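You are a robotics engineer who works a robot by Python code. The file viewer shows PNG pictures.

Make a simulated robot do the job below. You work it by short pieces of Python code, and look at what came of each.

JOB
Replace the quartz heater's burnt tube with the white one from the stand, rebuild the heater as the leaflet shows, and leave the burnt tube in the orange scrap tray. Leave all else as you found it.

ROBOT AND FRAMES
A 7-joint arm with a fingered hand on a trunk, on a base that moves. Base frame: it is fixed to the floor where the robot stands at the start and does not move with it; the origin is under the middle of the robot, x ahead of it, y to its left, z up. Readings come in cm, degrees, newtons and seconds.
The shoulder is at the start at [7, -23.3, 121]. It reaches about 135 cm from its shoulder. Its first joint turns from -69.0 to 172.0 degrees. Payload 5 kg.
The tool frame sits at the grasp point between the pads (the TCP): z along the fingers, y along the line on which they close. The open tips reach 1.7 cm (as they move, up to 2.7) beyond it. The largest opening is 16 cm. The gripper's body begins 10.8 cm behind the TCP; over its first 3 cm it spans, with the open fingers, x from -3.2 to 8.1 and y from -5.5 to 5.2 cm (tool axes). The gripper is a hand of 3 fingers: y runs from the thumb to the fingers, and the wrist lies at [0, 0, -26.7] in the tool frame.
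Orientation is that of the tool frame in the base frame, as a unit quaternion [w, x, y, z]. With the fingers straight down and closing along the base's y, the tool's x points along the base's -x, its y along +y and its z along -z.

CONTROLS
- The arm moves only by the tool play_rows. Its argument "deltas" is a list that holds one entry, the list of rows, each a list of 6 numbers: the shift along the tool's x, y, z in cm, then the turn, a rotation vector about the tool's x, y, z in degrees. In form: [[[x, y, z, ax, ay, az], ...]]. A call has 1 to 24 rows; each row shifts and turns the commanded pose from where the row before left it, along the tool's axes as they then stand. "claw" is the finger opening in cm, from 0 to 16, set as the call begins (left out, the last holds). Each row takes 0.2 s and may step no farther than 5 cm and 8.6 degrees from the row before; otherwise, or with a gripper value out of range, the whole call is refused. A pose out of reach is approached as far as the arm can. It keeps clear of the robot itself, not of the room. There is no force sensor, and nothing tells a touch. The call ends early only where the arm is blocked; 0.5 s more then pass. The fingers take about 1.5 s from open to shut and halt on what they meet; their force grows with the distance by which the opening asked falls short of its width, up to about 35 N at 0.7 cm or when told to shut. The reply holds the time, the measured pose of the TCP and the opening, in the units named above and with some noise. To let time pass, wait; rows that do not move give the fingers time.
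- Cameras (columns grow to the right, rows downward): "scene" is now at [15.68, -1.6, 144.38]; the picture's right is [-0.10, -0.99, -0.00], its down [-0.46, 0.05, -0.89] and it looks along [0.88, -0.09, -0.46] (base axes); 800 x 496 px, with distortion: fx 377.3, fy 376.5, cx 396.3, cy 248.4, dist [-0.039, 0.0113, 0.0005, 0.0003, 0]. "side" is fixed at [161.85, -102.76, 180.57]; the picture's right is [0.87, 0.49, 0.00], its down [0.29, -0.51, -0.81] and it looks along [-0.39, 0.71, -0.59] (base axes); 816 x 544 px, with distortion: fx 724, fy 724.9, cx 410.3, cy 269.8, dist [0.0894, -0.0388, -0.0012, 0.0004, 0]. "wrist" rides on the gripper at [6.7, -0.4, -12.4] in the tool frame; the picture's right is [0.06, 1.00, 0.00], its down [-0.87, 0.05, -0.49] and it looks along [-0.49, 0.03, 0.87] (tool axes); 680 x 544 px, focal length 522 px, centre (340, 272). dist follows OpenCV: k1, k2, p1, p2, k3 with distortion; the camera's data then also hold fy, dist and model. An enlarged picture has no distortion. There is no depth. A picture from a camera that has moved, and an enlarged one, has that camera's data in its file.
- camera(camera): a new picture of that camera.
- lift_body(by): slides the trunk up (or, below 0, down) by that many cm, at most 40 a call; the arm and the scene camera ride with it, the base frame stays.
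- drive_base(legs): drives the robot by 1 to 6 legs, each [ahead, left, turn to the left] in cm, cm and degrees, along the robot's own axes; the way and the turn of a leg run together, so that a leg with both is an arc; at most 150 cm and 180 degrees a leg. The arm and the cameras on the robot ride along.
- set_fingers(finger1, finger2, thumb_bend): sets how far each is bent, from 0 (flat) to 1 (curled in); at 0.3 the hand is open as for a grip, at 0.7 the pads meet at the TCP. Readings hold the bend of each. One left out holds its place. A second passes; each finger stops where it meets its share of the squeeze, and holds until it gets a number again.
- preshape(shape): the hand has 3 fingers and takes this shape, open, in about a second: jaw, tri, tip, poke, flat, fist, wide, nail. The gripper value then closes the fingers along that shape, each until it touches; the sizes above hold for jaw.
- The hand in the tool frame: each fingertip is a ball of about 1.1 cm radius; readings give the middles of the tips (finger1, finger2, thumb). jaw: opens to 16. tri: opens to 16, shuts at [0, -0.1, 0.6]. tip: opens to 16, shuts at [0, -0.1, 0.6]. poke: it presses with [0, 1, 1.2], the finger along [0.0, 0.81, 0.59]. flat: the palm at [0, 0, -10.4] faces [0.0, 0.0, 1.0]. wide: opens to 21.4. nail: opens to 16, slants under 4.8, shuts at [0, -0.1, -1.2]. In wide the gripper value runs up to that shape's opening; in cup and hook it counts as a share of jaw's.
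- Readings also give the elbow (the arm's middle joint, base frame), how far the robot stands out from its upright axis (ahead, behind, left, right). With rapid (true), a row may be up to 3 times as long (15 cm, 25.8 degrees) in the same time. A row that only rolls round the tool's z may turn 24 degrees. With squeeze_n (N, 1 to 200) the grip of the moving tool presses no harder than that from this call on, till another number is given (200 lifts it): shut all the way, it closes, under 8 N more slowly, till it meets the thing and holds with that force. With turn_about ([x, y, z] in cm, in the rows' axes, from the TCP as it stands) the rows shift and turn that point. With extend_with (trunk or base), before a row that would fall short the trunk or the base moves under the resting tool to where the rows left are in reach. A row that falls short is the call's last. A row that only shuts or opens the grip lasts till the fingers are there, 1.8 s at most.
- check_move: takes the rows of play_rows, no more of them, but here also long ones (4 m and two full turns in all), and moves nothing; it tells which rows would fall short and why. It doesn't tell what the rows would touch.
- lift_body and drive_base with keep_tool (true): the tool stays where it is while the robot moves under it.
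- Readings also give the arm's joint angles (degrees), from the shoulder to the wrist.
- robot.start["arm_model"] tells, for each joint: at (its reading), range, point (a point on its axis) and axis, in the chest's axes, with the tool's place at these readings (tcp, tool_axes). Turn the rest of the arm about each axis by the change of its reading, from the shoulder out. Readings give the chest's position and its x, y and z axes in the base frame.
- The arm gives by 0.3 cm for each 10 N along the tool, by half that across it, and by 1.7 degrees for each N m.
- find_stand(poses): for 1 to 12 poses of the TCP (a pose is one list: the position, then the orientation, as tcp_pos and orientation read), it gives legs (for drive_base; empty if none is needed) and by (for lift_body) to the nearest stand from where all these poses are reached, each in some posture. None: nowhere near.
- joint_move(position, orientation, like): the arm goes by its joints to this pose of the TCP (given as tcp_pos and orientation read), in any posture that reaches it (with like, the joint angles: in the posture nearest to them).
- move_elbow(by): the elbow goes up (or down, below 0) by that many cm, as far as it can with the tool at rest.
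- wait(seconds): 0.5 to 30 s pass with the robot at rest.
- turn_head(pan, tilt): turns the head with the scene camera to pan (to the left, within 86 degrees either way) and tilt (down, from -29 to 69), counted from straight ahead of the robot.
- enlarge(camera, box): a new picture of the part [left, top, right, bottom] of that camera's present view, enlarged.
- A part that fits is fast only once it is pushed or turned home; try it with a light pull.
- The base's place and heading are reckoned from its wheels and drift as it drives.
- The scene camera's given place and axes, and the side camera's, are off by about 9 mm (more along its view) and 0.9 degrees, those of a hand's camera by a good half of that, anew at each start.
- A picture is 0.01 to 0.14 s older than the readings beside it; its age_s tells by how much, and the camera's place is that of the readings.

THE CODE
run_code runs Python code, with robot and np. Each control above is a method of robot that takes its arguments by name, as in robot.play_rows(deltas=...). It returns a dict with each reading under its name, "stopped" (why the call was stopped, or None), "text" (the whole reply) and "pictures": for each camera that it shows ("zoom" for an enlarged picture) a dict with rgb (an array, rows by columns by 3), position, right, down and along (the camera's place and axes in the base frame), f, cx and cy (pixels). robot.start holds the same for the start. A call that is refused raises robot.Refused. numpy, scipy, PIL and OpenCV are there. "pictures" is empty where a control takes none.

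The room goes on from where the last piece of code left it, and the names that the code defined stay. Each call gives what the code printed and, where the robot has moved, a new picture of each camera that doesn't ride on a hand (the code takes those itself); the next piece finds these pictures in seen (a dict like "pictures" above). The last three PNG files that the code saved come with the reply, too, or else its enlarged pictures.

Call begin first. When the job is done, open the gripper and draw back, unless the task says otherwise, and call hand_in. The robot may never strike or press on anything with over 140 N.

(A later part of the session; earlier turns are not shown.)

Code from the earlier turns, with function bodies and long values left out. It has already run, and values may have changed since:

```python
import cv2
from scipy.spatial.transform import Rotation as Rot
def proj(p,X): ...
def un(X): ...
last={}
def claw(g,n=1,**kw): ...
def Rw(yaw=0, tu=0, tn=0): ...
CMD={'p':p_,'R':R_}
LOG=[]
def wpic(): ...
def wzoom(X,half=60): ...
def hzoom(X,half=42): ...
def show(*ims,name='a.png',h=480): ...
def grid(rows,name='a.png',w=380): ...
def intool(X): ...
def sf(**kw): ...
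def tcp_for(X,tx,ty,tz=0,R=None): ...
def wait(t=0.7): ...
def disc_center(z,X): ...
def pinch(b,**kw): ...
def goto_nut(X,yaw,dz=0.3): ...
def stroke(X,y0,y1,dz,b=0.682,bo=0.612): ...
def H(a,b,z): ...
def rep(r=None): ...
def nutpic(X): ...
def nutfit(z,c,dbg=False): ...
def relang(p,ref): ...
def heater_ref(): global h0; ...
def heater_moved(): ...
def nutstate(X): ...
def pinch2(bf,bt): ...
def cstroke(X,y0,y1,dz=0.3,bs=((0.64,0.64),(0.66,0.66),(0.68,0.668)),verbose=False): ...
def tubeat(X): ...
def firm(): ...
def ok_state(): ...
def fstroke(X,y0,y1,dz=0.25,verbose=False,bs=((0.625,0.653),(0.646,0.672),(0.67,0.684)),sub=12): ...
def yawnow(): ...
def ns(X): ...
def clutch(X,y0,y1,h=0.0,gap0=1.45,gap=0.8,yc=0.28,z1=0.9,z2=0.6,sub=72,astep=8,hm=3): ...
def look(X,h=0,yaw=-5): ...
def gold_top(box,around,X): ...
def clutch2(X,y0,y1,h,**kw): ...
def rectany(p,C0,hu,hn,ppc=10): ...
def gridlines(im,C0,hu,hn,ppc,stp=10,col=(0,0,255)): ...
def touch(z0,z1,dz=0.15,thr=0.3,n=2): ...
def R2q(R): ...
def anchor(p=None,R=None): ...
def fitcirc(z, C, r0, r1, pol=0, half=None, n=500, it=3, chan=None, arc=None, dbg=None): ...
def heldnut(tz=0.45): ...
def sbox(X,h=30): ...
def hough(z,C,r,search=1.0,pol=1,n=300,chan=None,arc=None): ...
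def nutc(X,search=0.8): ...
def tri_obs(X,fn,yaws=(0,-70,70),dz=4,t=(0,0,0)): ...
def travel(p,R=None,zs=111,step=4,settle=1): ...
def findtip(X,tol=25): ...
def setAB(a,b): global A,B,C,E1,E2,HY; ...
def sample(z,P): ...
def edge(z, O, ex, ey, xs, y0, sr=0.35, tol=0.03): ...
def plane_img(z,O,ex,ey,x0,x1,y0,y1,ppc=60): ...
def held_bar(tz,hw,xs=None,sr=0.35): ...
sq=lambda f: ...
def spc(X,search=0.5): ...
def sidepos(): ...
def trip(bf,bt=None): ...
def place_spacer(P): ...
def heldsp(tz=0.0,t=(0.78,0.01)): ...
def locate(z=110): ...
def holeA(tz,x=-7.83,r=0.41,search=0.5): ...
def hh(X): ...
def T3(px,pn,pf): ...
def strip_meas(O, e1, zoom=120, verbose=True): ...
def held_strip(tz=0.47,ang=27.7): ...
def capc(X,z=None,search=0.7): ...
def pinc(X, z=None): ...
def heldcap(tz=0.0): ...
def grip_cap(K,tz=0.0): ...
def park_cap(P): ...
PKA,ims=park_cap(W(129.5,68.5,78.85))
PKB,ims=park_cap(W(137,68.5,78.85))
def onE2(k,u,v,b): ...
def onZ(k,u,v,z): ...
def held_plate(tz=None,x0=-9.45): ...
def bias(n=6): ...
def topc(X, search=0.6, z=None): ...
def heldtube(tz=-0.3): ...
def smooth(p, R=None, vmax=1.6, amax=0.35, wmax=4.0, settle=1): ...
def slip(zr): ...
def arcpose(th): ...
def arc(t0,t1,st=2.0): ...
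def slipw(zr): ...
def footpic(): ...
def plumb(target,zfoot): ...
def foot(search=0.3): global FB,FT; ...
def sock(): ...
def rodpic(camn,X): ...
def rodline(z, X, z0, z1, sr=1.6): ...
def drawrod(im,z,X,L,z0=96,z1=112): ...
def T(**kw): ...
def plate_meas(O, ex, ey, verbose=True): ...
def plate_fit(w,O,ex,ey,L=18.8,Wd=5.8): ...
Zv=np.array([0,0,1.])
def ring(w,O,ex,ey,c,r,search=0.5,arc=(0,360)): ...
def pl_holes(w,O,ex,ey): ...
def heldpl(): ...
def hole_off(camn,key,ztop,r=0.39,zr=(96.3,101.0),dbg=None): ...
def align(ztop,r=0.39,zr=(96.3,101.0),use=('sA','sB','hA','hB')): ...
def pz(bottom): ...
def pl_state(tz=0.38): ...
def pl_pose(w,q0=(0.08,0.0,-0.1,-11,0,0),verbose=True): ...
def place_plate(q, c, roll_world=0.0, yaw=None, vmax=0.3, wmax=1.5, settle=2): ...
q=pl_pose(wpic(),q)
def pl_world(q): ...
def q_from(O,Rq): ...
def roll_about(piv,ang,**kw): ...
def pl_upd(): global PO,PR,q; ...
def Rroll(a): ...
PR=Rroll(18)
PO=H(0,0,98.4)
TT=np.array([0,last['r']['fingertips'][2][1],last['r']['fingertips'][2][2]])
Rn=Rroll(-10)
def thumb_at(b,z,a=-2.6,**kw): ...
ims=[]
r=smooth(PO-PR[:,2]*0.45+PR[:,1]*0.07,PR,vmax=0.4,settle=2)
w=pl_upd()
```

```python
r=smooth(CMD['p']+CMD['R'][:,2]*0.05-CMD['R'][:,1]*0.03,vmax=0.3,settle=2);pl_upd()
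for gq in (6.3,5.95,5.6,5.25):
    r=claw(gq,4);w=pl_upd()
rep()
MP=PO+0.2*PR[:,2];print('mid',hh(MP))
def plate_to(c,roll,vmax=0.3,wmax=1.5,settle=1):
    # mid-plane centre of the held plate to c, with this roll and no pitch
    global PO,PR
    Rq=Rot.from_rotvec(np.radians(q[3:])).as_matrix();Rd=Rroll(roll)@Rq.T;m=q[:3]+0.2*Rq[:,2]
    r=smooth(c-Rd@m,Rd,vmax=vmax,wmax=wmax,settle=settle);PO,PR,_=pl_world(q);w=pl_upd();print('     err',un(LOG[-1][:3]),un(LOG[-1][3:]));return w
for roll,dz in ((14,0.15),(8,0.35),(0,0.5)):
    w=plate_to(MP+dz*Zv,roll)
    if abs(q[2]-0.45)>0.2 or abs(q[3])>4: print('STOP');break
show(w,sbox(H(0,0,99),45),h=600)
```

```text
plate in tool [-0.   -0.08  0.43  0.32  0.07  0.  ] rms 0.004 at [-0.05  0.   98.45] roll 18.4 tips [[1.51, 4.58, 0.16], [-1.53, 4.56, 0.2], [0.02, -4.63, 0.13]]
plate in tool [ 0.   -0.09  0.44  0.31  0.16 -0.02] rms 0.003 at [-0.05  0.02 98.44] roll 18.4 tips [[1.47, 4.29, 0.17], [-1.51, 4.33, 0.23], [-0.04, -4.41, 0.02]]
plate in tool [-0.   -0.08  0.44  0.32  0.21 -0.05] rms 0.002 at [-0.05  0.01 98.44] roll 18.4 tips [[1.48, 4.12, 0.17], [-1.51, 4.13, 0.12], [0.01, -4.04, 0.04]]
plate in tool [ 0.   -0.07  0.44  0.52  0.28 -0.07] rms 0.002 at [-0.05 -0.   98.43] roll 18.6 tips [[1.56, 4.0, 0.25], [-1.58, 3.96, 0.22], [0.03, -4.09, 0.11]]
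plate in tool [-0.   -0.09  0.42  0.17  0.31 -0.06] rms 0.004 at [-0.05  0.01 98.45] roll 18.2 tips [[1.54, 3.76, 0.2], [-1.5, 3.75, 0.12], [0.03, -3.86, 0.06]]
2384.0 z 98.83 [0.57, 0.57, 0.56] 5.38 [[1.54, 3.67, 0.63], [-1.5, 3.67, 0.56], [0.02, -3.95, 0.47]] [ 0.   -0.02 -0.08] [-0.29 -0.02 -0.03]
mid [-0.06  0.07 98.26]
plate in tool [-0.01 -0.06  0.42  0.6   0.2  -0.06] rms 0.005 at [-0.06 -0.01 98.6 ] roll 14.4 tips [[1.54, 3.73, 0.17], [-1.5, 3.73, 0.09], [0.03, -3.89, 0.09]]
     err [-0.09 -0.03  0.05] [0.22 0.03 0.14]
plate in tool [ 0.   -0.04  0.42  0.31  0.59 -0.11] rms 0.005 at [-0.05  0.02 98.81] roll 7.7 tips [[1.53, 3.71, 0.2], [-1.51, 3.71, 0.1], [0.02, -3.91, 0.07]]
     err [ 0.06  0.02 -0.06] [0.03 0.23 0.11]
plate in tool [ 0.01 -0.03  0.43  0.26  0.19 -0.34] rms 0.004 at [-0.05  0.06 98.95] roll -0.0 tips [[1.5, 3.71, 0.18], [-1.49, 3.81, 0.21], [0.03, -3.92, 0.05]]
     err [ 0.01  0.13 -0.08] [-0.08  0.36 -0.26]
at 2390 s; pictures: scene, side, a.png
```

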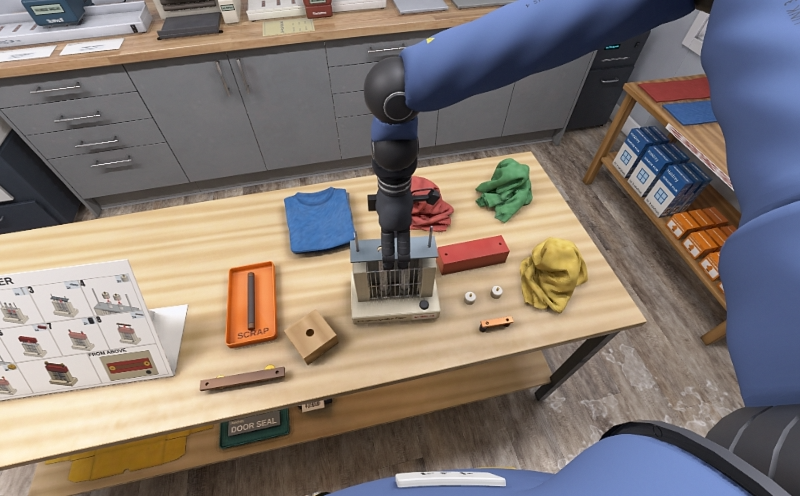

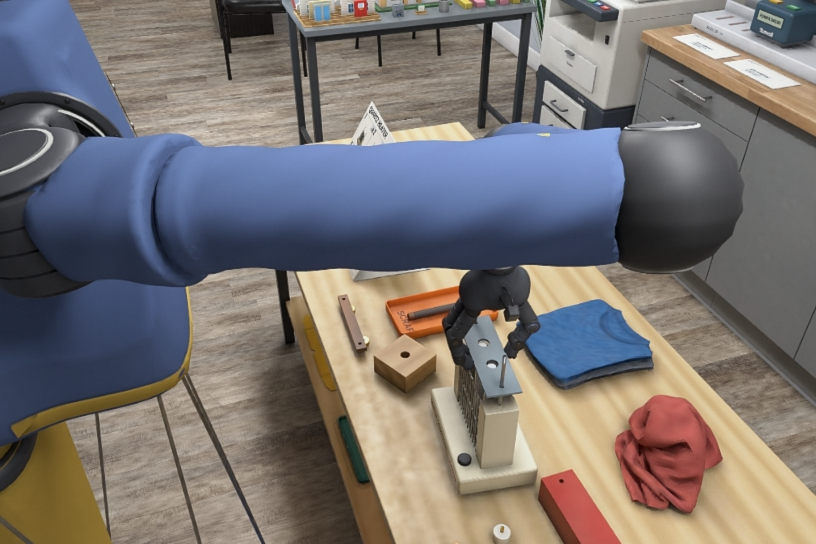

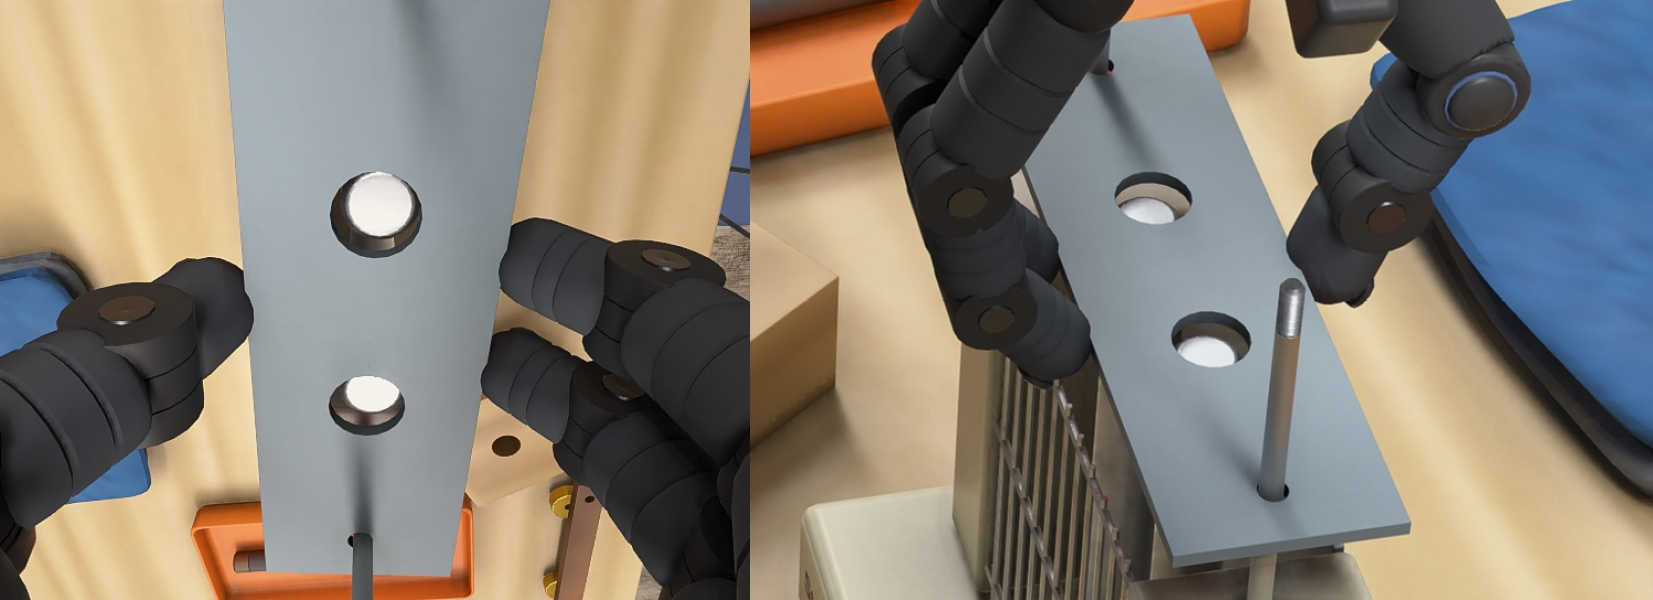

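```python
def tubes_vs_holes():
    o=[]
    for a_ in (-2.61,2.61):
        X=H(a_,0,98.15);z=wzoom(X,60);c,sc=ring(z,X,E1,E2,(0,0),0.70,0.45);h=hh(PO+a_*PR[:,0]);o.append([a_+c[0]-h[0],c[1]-h[1]])
    print('   tube minus hole',np.round(o,2).tolist());return np.array(o)
o=tubes_vs_holes()
c0=PO+0.2*PR[:,2]-0.10*E2+0.02*E1
w=plate_to(np.r_[c0[:2],98.55],0,settle=2);o=tubes_vs_holes()
if np.abs(o).max()<0.2:
    for z_ in (98.3,98.1,97.9,97.6):
        w=plate_to(np.r_[c0[:2],z_],0,vmax=0.2)
        if abs(q[2]-0.43)>0.08 or abs(q[3])>2.5 or abs(q[4])>1.5: print('STOP');break
show(w,sbox(H(0,0,99),45),h=600)
```

```text
tube minus hole [[-0.16, -0.16], [-0.06, -0.11]]
plate in tool [ 0.01 -0.03  0.44  0.16  0.45 -0.05] rms 0.003 at [-0.03 -0.04 98.74] roll -0.1 tips [[1.52, 3.71, 0.19], [-1.47, 3.82, 0.21], [0.01, -3.92, 0.04]]
     err [-0.13  0.08  0.05] [-0.26  0.22 -0.02]
   tube minus hole [[-0.15, -0.11], [-0.06, -0.02]]
plate in tool [ 0.01 -0.05  0.43  0.32 -0.59  0.  ] rms 0.003 at [-0.03 -0.03 98.51] roll 0.2 tips [[1.53, 3.72, 0.16], [-1.46, 3.78, 0.18], [0.01, -3.9, 0.06]]
     err [ 0.03  0.   -0.14] [-0.41 -0.02 -0.31]
plate in tool [ 0.02 -0.05  0.44  0.44 -0.58  0.02] rms 0.002 at [-0.02 -0.04 98.3 ] roll 0.1 tips [[1.52, 3.72, 0.15], [-1.47, 3.78, 0.17], [-0.0, -3.9, 0.06]]
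     err [ 0.08 -0.06 -0.04] [-0.33  0.19 -0.01]
plate in tool [ 0.01 -0.06  0.42  0.36 -0.12 -0.07] rms 0.003 at [-0.04 -0.03 98.12] roll -0.1 tips [[1.53, 3.74, 0.19], [-1.47, 3.79, 0.18], [0.01, -3.89, 0.08]]
     err [ 0.01 -0.03 -0.1 ] [-0.21  0.17 -0.03]
plate in tool [ 0.   -0.07  0.44  0.45  0.21  0.02] rms 0.006 at [-0.04 -0.04 97.78] roll 0.1 tips [[1.54, 3.74, 0.17], [-1.45, 3.8, 0.14], [0.01, -3.88, 0.06]]
     err [-0.05 -0.05  0.02] [-0.36 -0.27  0.07]
at 2395 s; pictures: scene, side, a.png
```

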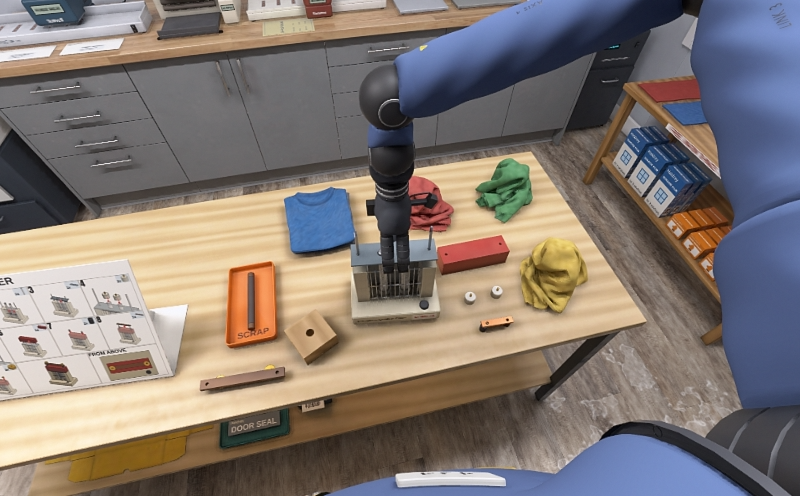

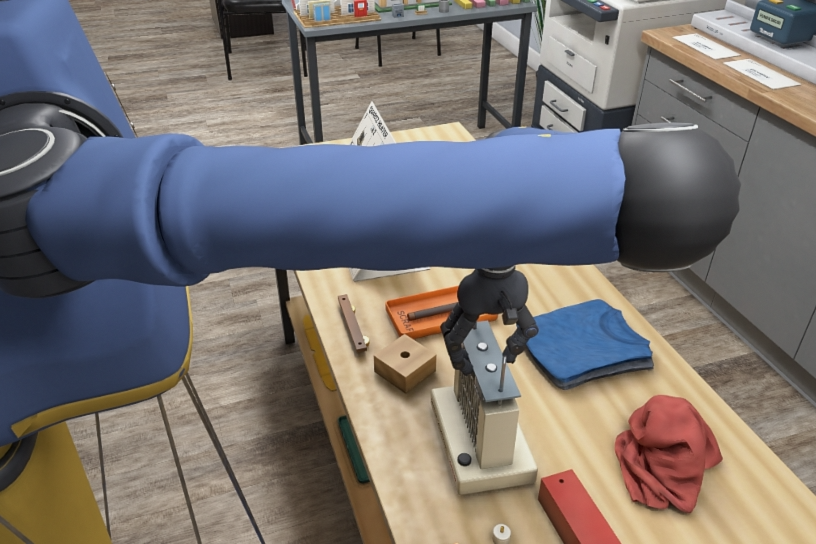

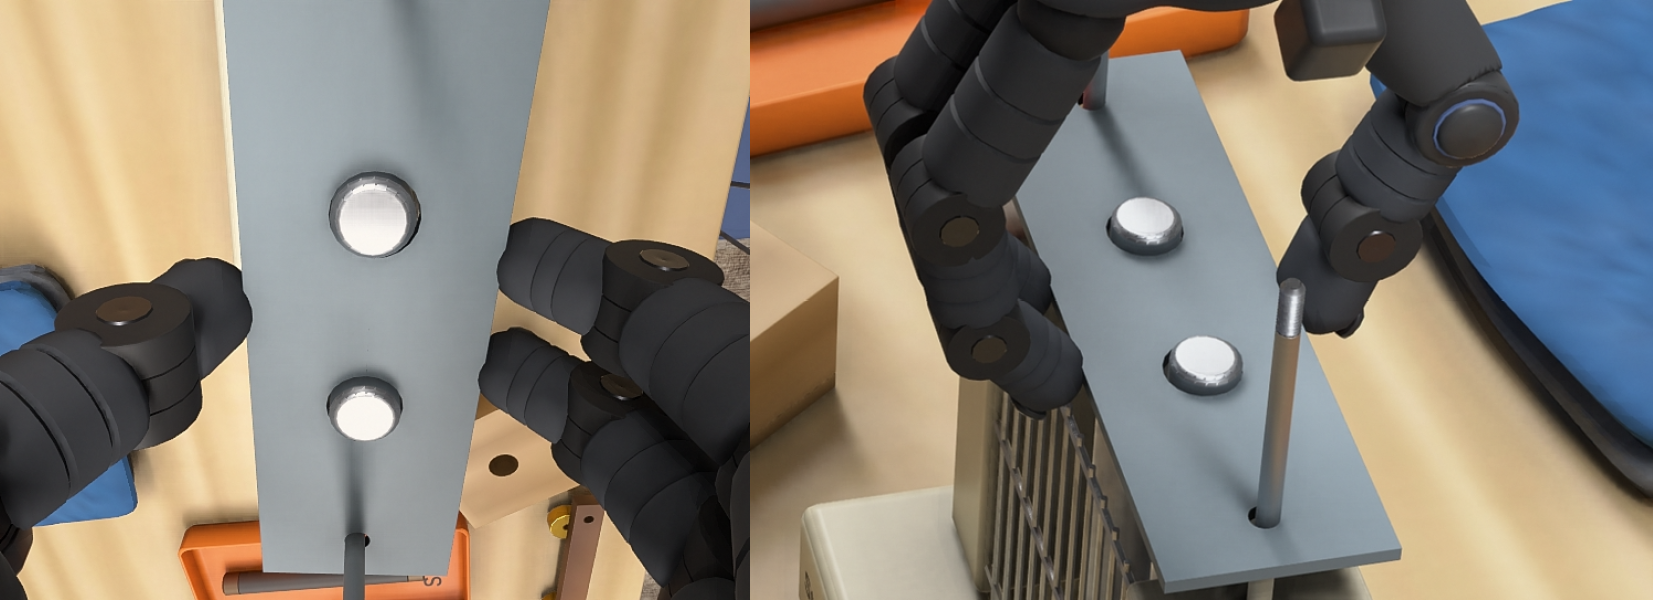

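```python
P0=CMD['p']+0.05*E2;z0=PO[2]
pl_state();e0=last['pl'][2];t0=last['pl'][0]
for zt in (97.4,97.0,96.6,96.2,95.8,95.5,95.28):
    r=smooth(P0+(zt-z0)*Zv,vmax=0.25,settle=1);w=pl_state()
    if abs(last['pl'][0]-t0)>0.09 or abs(last['pl'][2]-e0)>0.3: print('STOP');break
show(w,sbox(H(0,0,97),45),h=600)
```

```text
z 98.22 mid -0.073 yaw 0.03 top z 0.43 pitch 0.24 end -9.27 0.93 1.0 [-0.05 -0.05  0.02]
z 97.84 mid -0.073 yaw 0.00 top z 0.45 pitch 0.33 end -9.26 0.9 1.0 [ 0.05 -0.11 -0.03]
z 97.44 mid -0.051 yaw 0.02 top z 0.43 pitch 0.22 end -9.28 0.9 1.0 [ 0.09 -0.03 -0.  ]
z 97.04 mid -0.064 yaw 0.00 top z 0.45 pitch 0.13 end -9.25 0.93 1.0 [-0.03 -0.01  0.05]
z 96.64 mid -0.065 yaw 0.01 top z 0.46 pitch 0.22 end -9.25 0.93 1.0 [-0.01  0.01 -0.02]
z 96.24 mid -0.065 yaw 0.02 top z 0.46 pitch 0.24 end -9.24 0.97 1.0 [ 0.03 -0.    0.15]
z 95.94 mid -0.065 yaw 0.01 top z 0.46 pitch 0.22 end -9.24 1.0 1.0 [ 0.03 -0.05 -0.04]
z 95.72 mid -0.064 yaw 0.01 top z 0.46 pitch 0.22 end -9.24 1.0 1.0 [ 0.1  -0.06  0.06]
at 2401 s; pictures: scene, side, a.png
```

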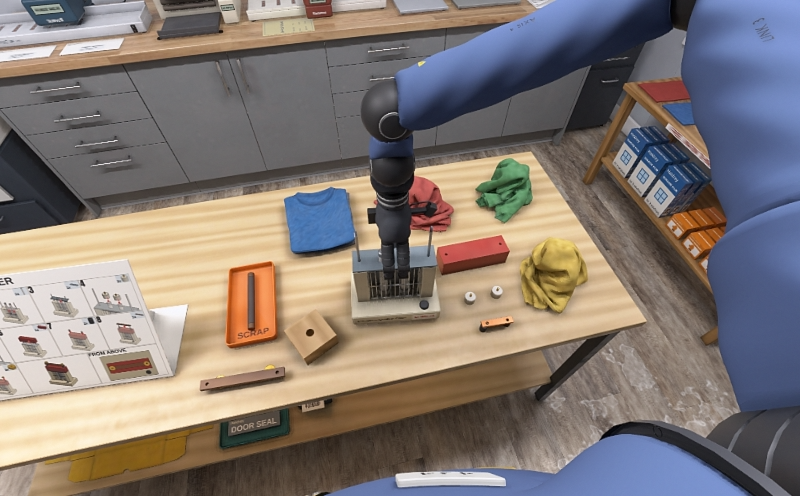

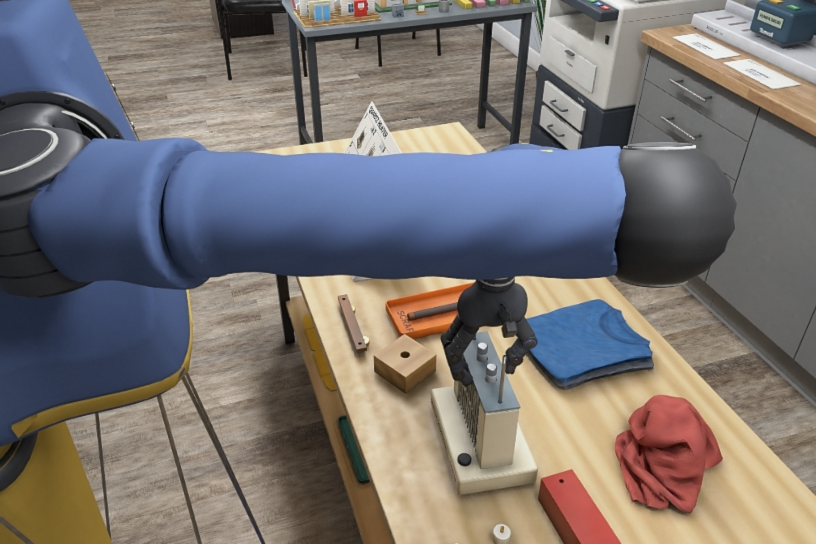

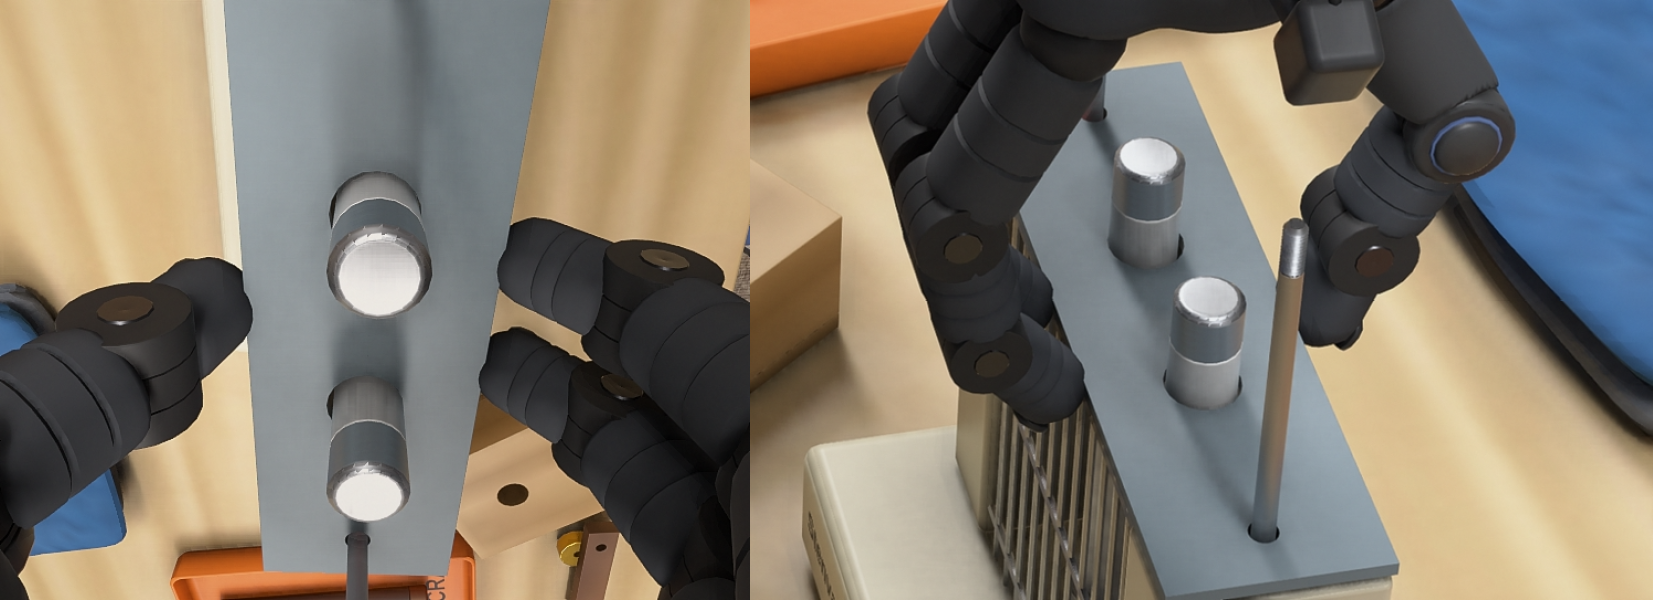

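```python
r=smooth(CMD['p']-0.1*Zv,vmax=0.2,settle=2);pl_state()
for gq in (5.7,6.2,7.5):
    r=claw(gq,4);pl_state()
r=smooth(H(0,0,103),Rw(HY),vmax=1.2,settle=2)
w=wpic();xs=np.arange(-8.5,6,0.2)
a,b=edge(w,H(0,0,95.18),E1,E2,xs,2.9),edge(w,H(0,0,95.18),E1,E2,xs,-2.9);print(a,b,'top z',115.4-(115.4-95.18)*5.8/(a[0]-b[0]))
for a_ in (-2.61,2.61):
    X=H(a_,0,98.15);z=wzoom(X,60);print(ring(z,X,E1,E2,(0,0),0.70,0.45))
print(heater_moved())
grid([[w,sbox(H(0,0,92),60)],[hzoom(H(0,0,90),55),hzoom(H(0,0,84),25)]],w=800)
```

```text
z 95.62 mid -0.064 yaw -0.03 top z 0.45 pitch -0.51 end -9.39 1.0 1.0 [0.01 0.04 0.01]
z 95.62 mid -0.088 yaw -0.03 top z 0.47 pitch -0.51 end -9.37 1.0 1.0 [0.01 0.05 0.02]
z 95.62 mid -0.095 yaw -0.03 top z 0.46 pitch -0.51 end -9.39 1.0 1.0 [0.01 0.04 0.01]
z 95.62 mid -0.094 yaw -0.02 top z 0.46 pitch -0.48 end -9.38 1.0 1.0 [0.01 0.04 0.01]
(3.016, -0.01, 1.0) (-2.772, -0.08, 1.0) top z 95.1380787836904
(array([-0.08,  0.01]), np.float32(13.03408))
(array([-0.07,  0.04]), np.float32(11.146432))
0
at 2408 s; pictures: scene, side, a.png
```

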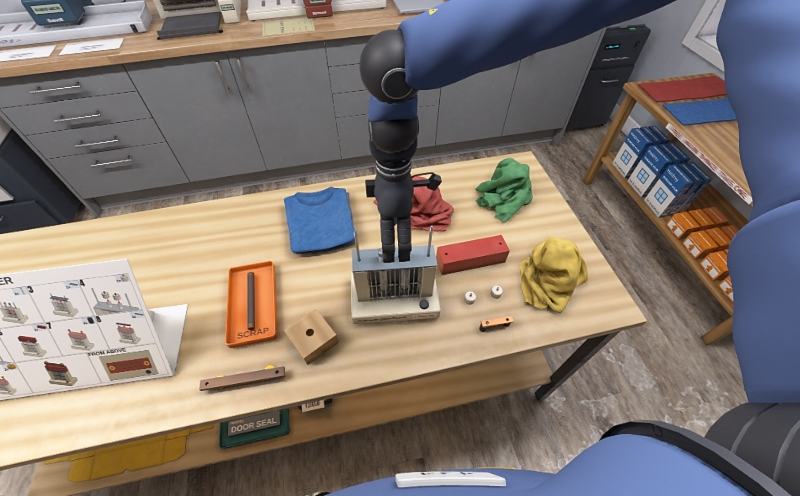

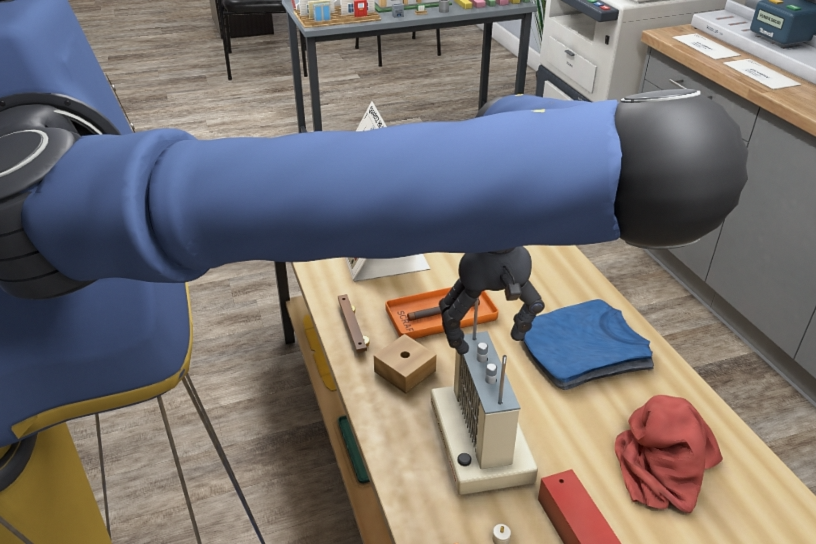

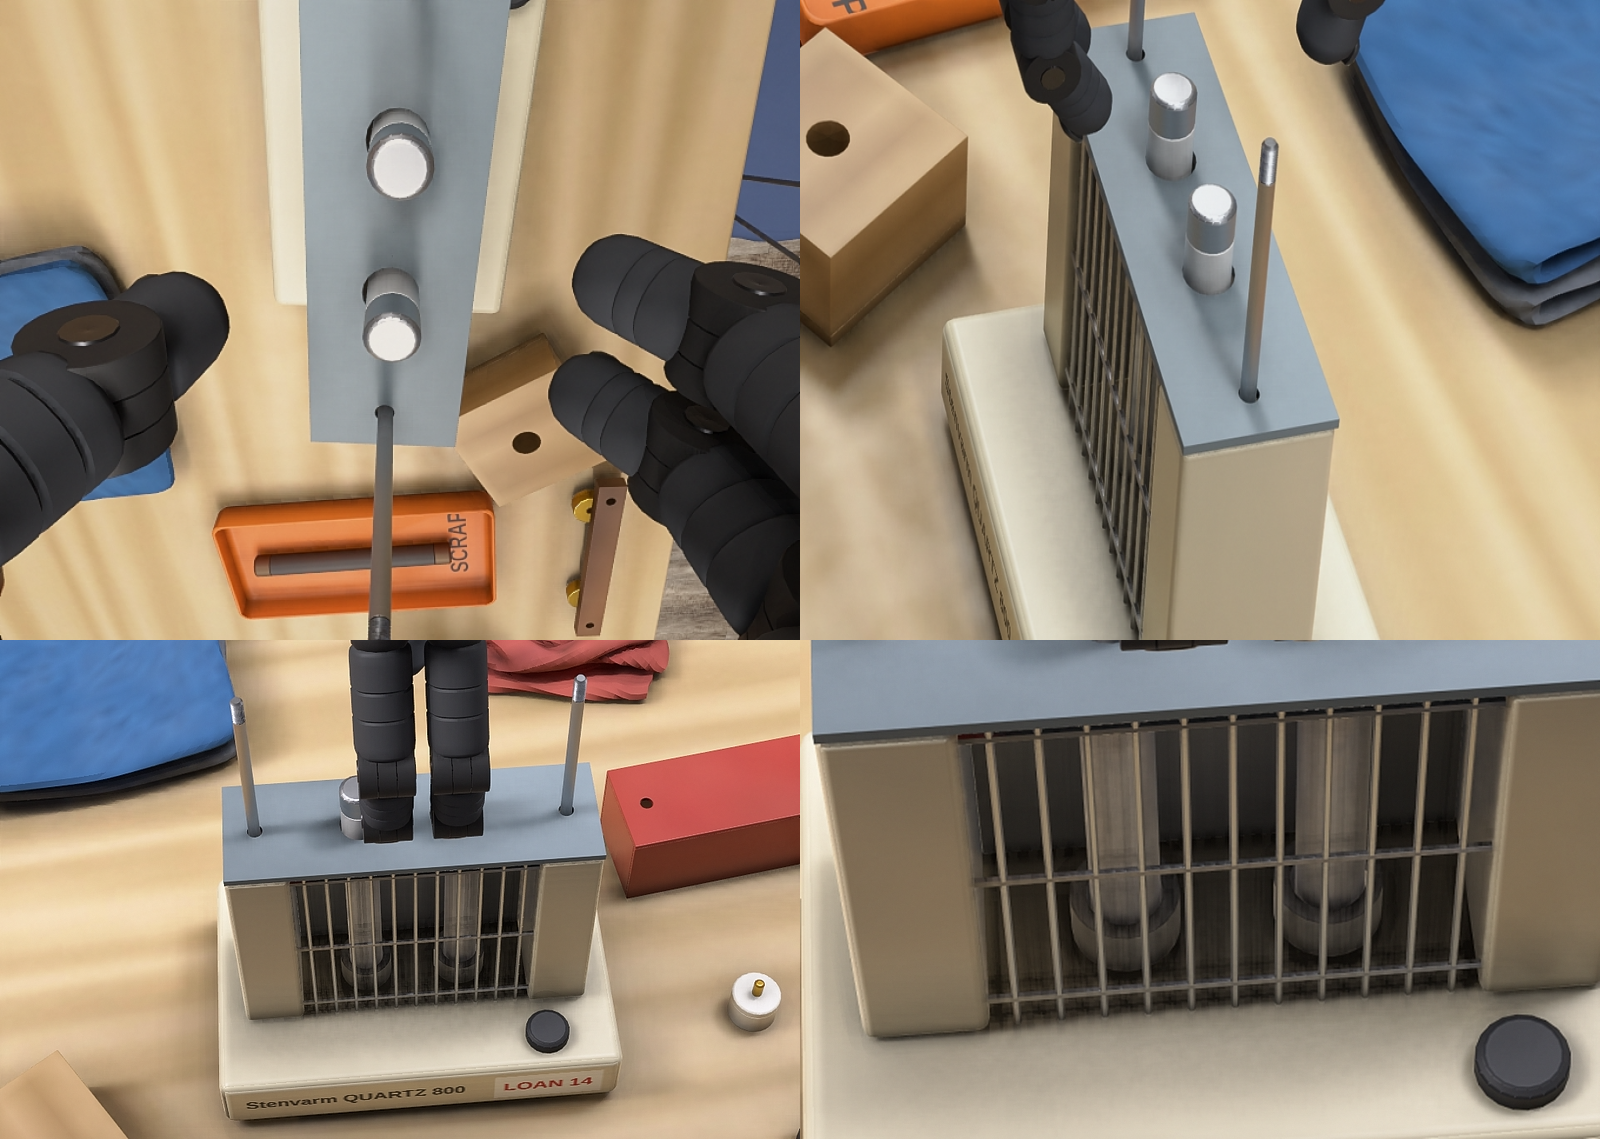

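```python
print(un(PKA),un(PKB))
TUBE={}
r=smooth(H(0,0,110),Rw(HY),vmax=2,settle=1)
travel(PKA+np.array([0,0,6.]),Rw(HY),zs=110);anchor()
r=claw(4.5,5)
c=capc(PKA);print(un(c[0]),c[1:3])
show(wpic(),c[3])
```

```text
[129.53  68.6   78.85] [136.89  68.7   78.85]
anchor [-0.06 -0.02  0.1 ] [-0.03  0.11  0.04] [95.1, 50.9, -125.0, 120.7, -61.2, -12.6, -17.1]
[129.54  68.51  78.85] (1.388, 1.0)
at 2420 s; pictures: scene, side, a.png
```

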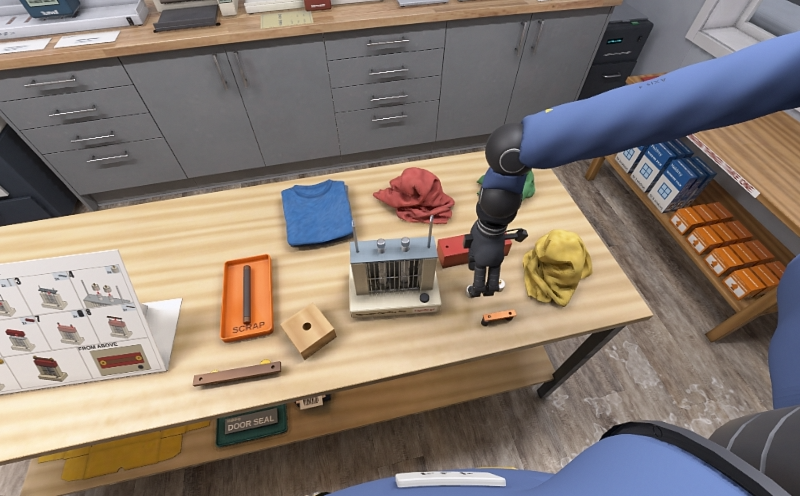

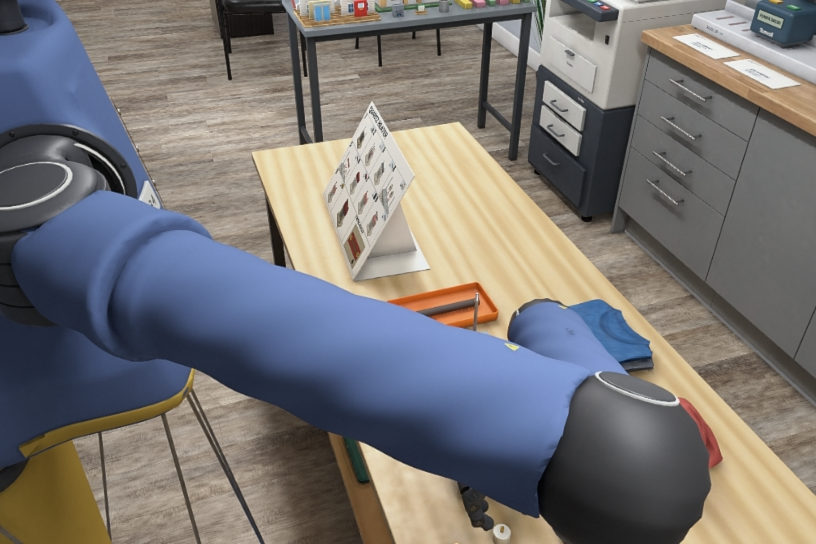

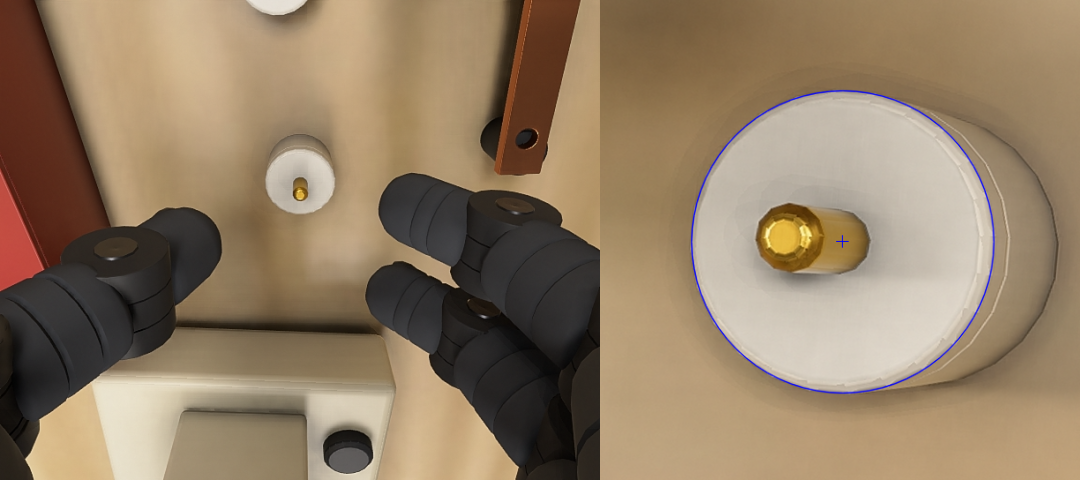

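```python
def take_cap(K,tz=0.1):
    R=Rw(HY);claw(3.7,3)
    smooth(tcp_for(K,0,0.28,2.8,R),R,vmax=1.0,settle=2);K=capc(K)[0]
    r=smooth(tcp_for(K,0,0.28,tz,R),vmax=0.6,settle=2);rep(r);heldcap(tz)
    for gp in (2.5,2.15,1.82):
        claw(gp,3);rep()
    heldcap(tz)
    r=smooth(CMD['p']+1.0*Zv,vmax=0.4,settle=2);c=heldcap(tz);return c
c=take_cap(c[0])
show(wpic(),c[3],hzoom(CMD['p'],20))
```

```text
2425.5 z 78.95 [0.61, 0.61, 0.61] 3.71 [[1.45, 2.9, 0.62], [-1.46, 2.96, 0.5], [-0.02, -2.97, 0.51]] [0.06 0.18 0.1 ] [-0.07  0.22  0.04]
cap in tool [0.02 0.33 0.1 ] (1.378, 0.89) pin [-0.09  0.35 -0.4 ]
2427.0 z 78.95 [0.65, 0.65, 0.65] 2.32 [[1.46, 2.21, 0.61], [-1.52, 2.09, 0.63], [0.01, -2.06, 0.37]] [0.08 0.16 0.11] [-0.07  0.22  0.04]
2428.1 z 78.95 [0.65, 0.65, 0.65] 2.21 [[1.48, 2.1, 0.58], [-1.5, 1.97, 0.64], [-0.07, -1.94, 0.36]] [0.08 0.15 0.09] [-0.07  0.22  0.04]
2429.2 z 78.95 [0.65, 0.66, 0.65] 1.95 [[1.45, 1.94, 0.6], [-1.51, 1.88, 0.64], [-0.04, -1.92, 0.41]] [0.08 0.16 0.11] [-0.07  0.22  0.04]
cap in tool [0.1  0.38 0.1 ] (1.383, 0.81) pin [-0.01  0.41 -0.4 ]
cap in tool [0.13 0.39 0.1 ] (1.386, 0.72) pin [ 0.02  0.42 -0.4 ]
at 2431 s; pictures: scene, side, a.png
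```

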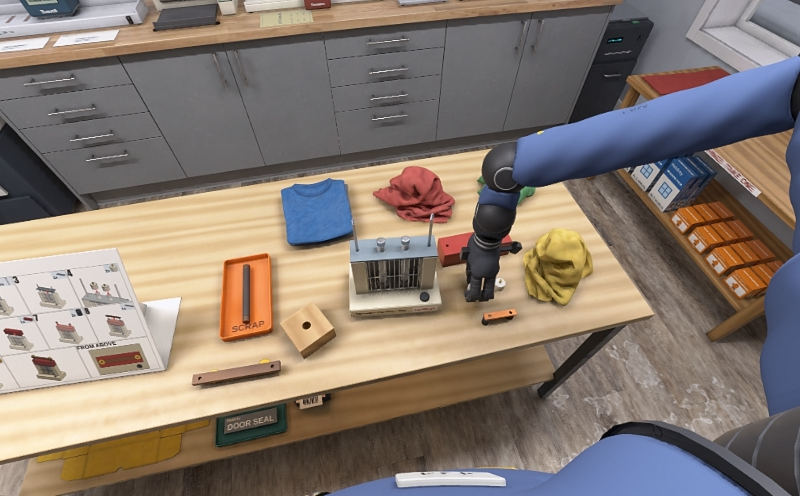

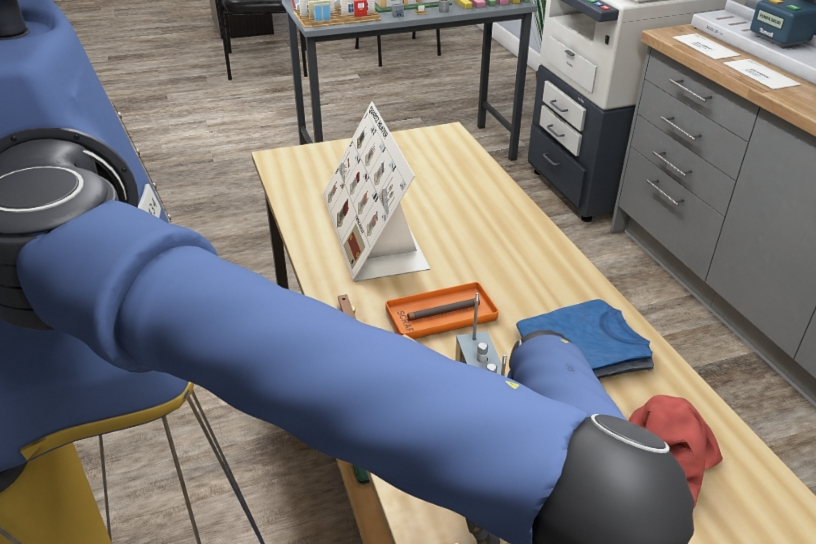

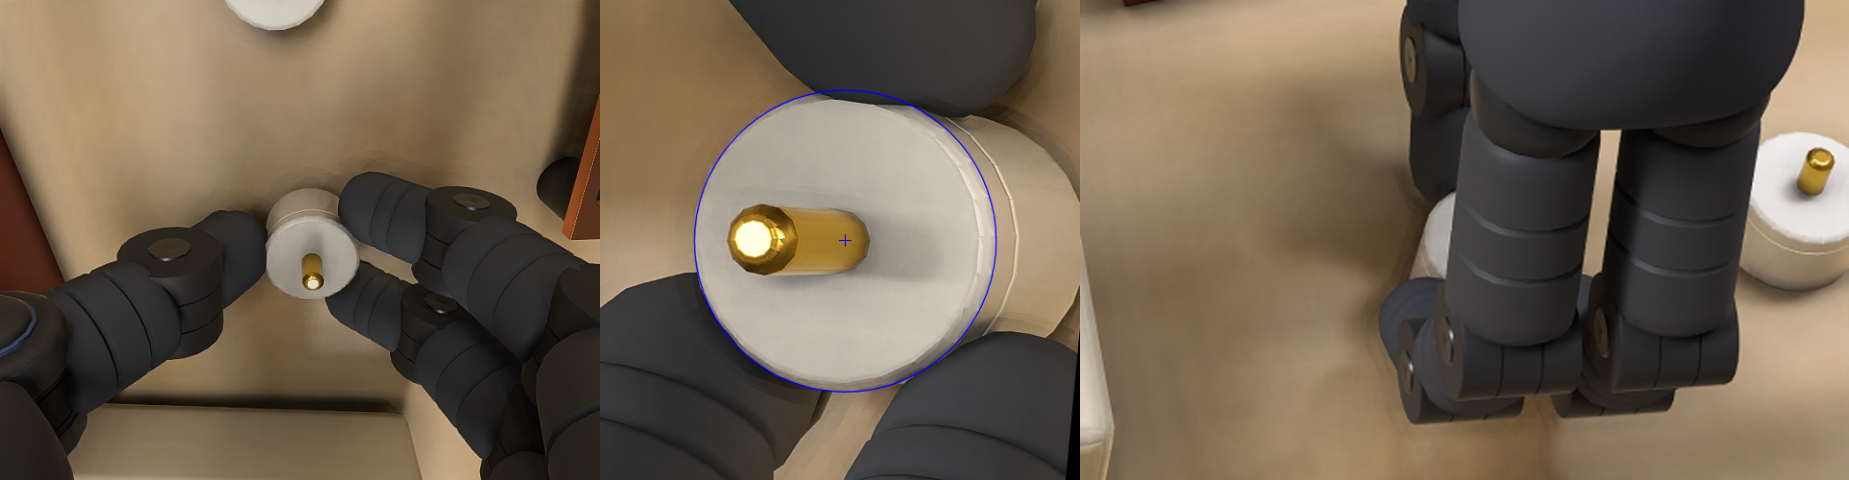

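```python
def cap_over(a_,tz=0.15):
    smooth(np.r_[CMD['p'][:2],110],vmax=2.5)
    smooth(H(a_-4.5,0,110),Rw(HY),vmax=2.5,settle=1);anchor()
    X=H(a_,0,98.15);z=wzoom(X,50);c,sc=ring(z,X,E1,E2,(0,0),0.70,0.45);print('tube',c,sc,'err',un(LOG[-1][:3]))
    smooth(H(a_,0,110),vmax=1.5,settle=0)
    t=intool(heldcap(tz)[0]);T=H(a_+c[0],c[1],98.15)
    r=smooth(tcp_for(T+(2.05+0.6)*Zv,*t),vmax=1.2,settle=3);rep(r)
    return T,t
T,t=cap_over(-2.61)
grid([[wzoom(T+0.7*Zv,100),sbox(T+1.5*Zv,22),hzoom(T+Zv,18)]],w=630)
```

```text
anchor [-0.05 -0.1   0.1 ] [-0.04  0.13  0.04] [112.2, 25.5, -110.3, 119.4, -71.2, 12.2, 9.6]
tube [ 0.07 -0.09] 10.589639 err [-0.05 -0.1   0.1 ]
cap in tool [0.08 0.42 0.15] (1.396, 0.72) pin [-0.02  0.49 -0.35]
2447.6 z 100.95 [0.65, 0.66, 0.65] 2.08 [[1.53, 2.16, 0.6], [-1.55, 1.98, 0.57], [-0.04, -1.92, 0.41]] [ 0.03 -0.01  0.12] [-0.03  0.11  0.04]
at 2448 s; pictures: scene, side, a.png
```

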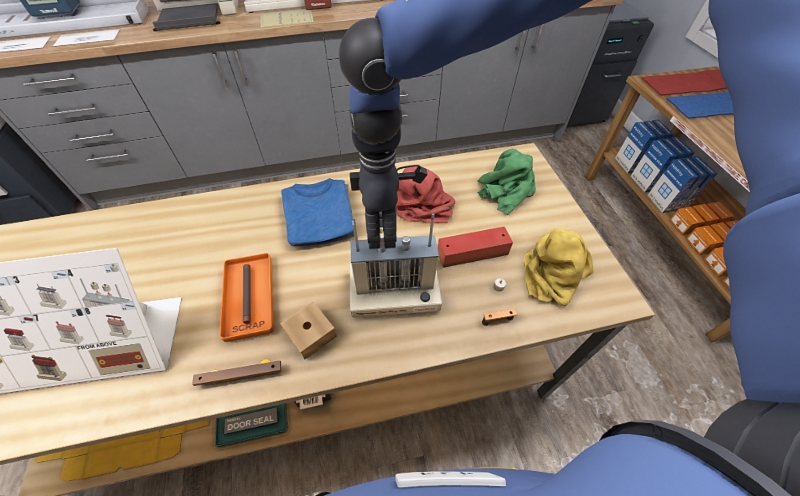

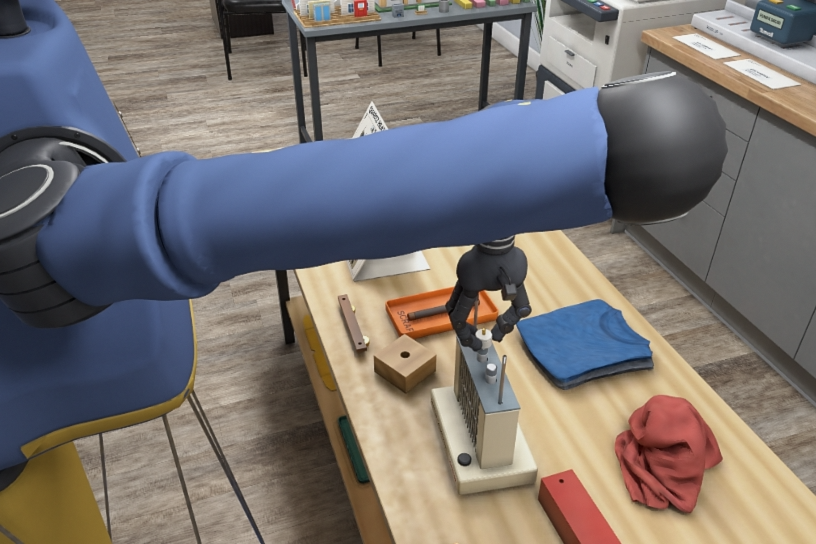

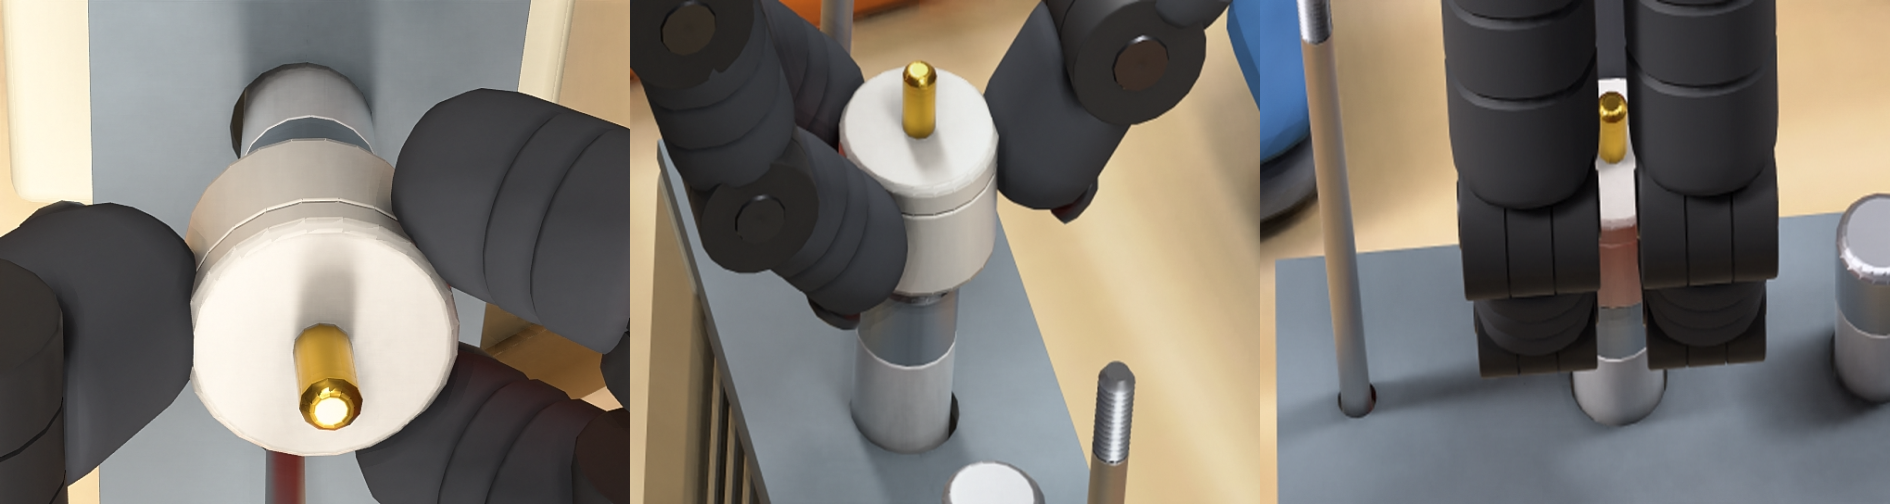

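```python
def cap_pose(tz=0.15,verbose=True):
    R=CMD['R'];X=CMD['p']+R@np.array([0.05,0.35,tz]);z=wzoom(X+0.5*R[:,2],85);x,y=R[:,0],R[:,1]
    ct,s1=ring(z,X,x,y,(0,0),1.39,0.35,arc=(100,260))
    cb,s2=ring(z,X+2.05*R[:,2],x,y,(0,0),1.40,0.35,arc=(-65,45))
    cp,s3=ring(z,X-1.06*R[:,2],x,y,ct,0.17,0.3)
    top=np.array([0.05+ct[0],0.35+ct[1],tz]);bot=np.array([0.05+cb[0],0.35+cb[1],tz+2.05]);pin=np.array([0.05+cp[0],0.35+cp[1],tz-1.06])
    if verbose: print('top',top.round(2),'bot',bot.round(2),'pin',pin.round(2),np.round([s1,s2,s3],1),'tilt x %.1f y %.1f'%tuple(np.degrees((pin-bot)[:2]/3.11)))
    im=z['rgb'].copy();th=np.radians(np.arange(0,361,10))
    for c,r in ((top,1.39),(bot,1.4),(pin,0.17)):
        P=CMD['p']+R@c+r*np.cos(th)[:,None]*x+r*np.sin(th)[:,None]*y;cv2.polylines(im,[(proj(z,P)*16).astype(np.int32)],True,(255,0,0),1,cv2.LINE_AA,4)
    return top,bot,pin,im,z
def tube_seen(a_,z=None):
    # tube's place from the seam of its end cap, seen from the +x side
    X=H(a_,0,98.15-1.42);z=wzoom(X,70);c,s=ring(z,X,E1,E2,(0,0),0.9,0.4,arc=(-70,70));print('tube seam',c.round(2),s);return c
top,bot,pin,im,z=cap_pose();c=tube_seen(-2.61)
print('cap bottom',hh(CMD['p']+CMD['R']@bot),'T',hh(T))
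show(im,h=600)
```

```text
top [0.07 0.39 0.15] bot [0.02 0.35 2.2 ] pin [-0.02  0.5  -0.91] [12.4  8.7 15. ] tilt x -0.7 y 2.8
tube seam [-0.1  -0.09] 10.729044
cap bottom [-2.6  -0.02 98.75] T [-2.54 -0.09 98.15]
at 2448 s; pictures: a.png
```

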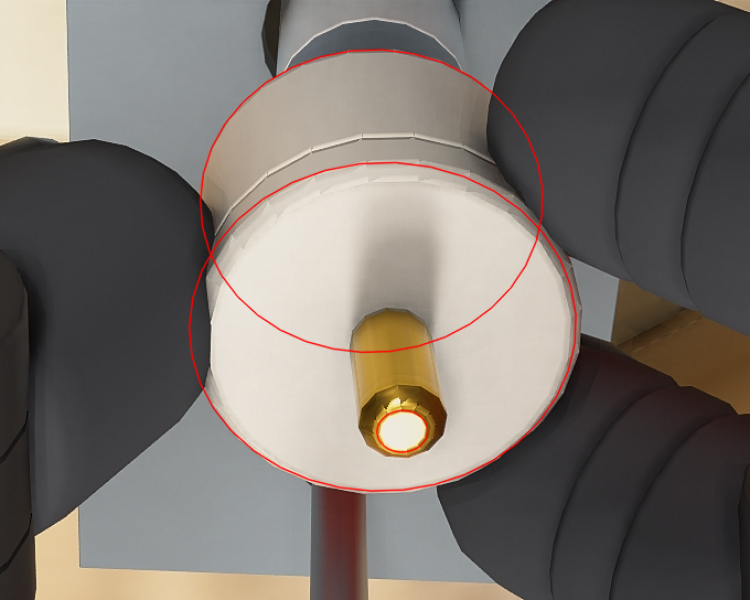

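```python
def R_straight(axis,yaw=None):
    a=np.array(axis,float);a/=np.linalg.norm(a);v=np.cross(a,[0,0,1.]);s=np.linalg.norm(v)
    return Rw(HY if yaw is None else yaw)@Rot.from_rotvec(v/max(s,1e-9)*np.arcsin(s)).as_matrix()
def cap_down(a_,b_,top,bot,pin,zs):
    Rc=R_straight(bot-pin)
    for zb in zs:
        r=smooth(H(a_,b_,zb)-Rc@bot,Rc,vmax=0.3,wmax=1.5,settle=1);t2,b2,p2,im,z=cap_pose(verbose=False)
        print('%.2f'%zb,'top',(t2-top).round(2)[:2],'pin',(p2-pin).round(2)[:2],'err',un(LOG[-1][:3]))
        if np.abs(p2-pin).max()>0.13: print('STOP');break
    return im
im=cap_down(-2.61,-0.09,top,bot,pin,(98.45,98.15,97.9,97.6,97.3,97.0,96.75))
grid([[wzoom(T,100),sbox(T+1.0*Zv,22),hzoom(T+Zv,18)]],w=630)
```

```text
98.45 top [0. 0.] pin [0. 0.] err [ 0.09  0.   -0.01]
98.15 top [0.01 0.01] pin [0. 0.] err [-0.03 -0.06 -0.03]
97.90 top [0. 0.] pin [0. 0.] err [-0.09 -0.04 -0.05]
97.60 top [0.01 0.01] pin [0. 0.] err [-0.05  0.07  0.03]
97.30 top [0.01 0.01] pin [0.   0.01] err [ 0.02 -0.12  0.07]
97.00 top [0.01 0.01] pin [0.   0.01] err [ 0.02 -0.1   0.09]
96.75 top [0.01 0.01] pin [0.   0.01] err [-0.02  0.05  0.05]
at 2454 s; pictures: scene, side, a.png
```

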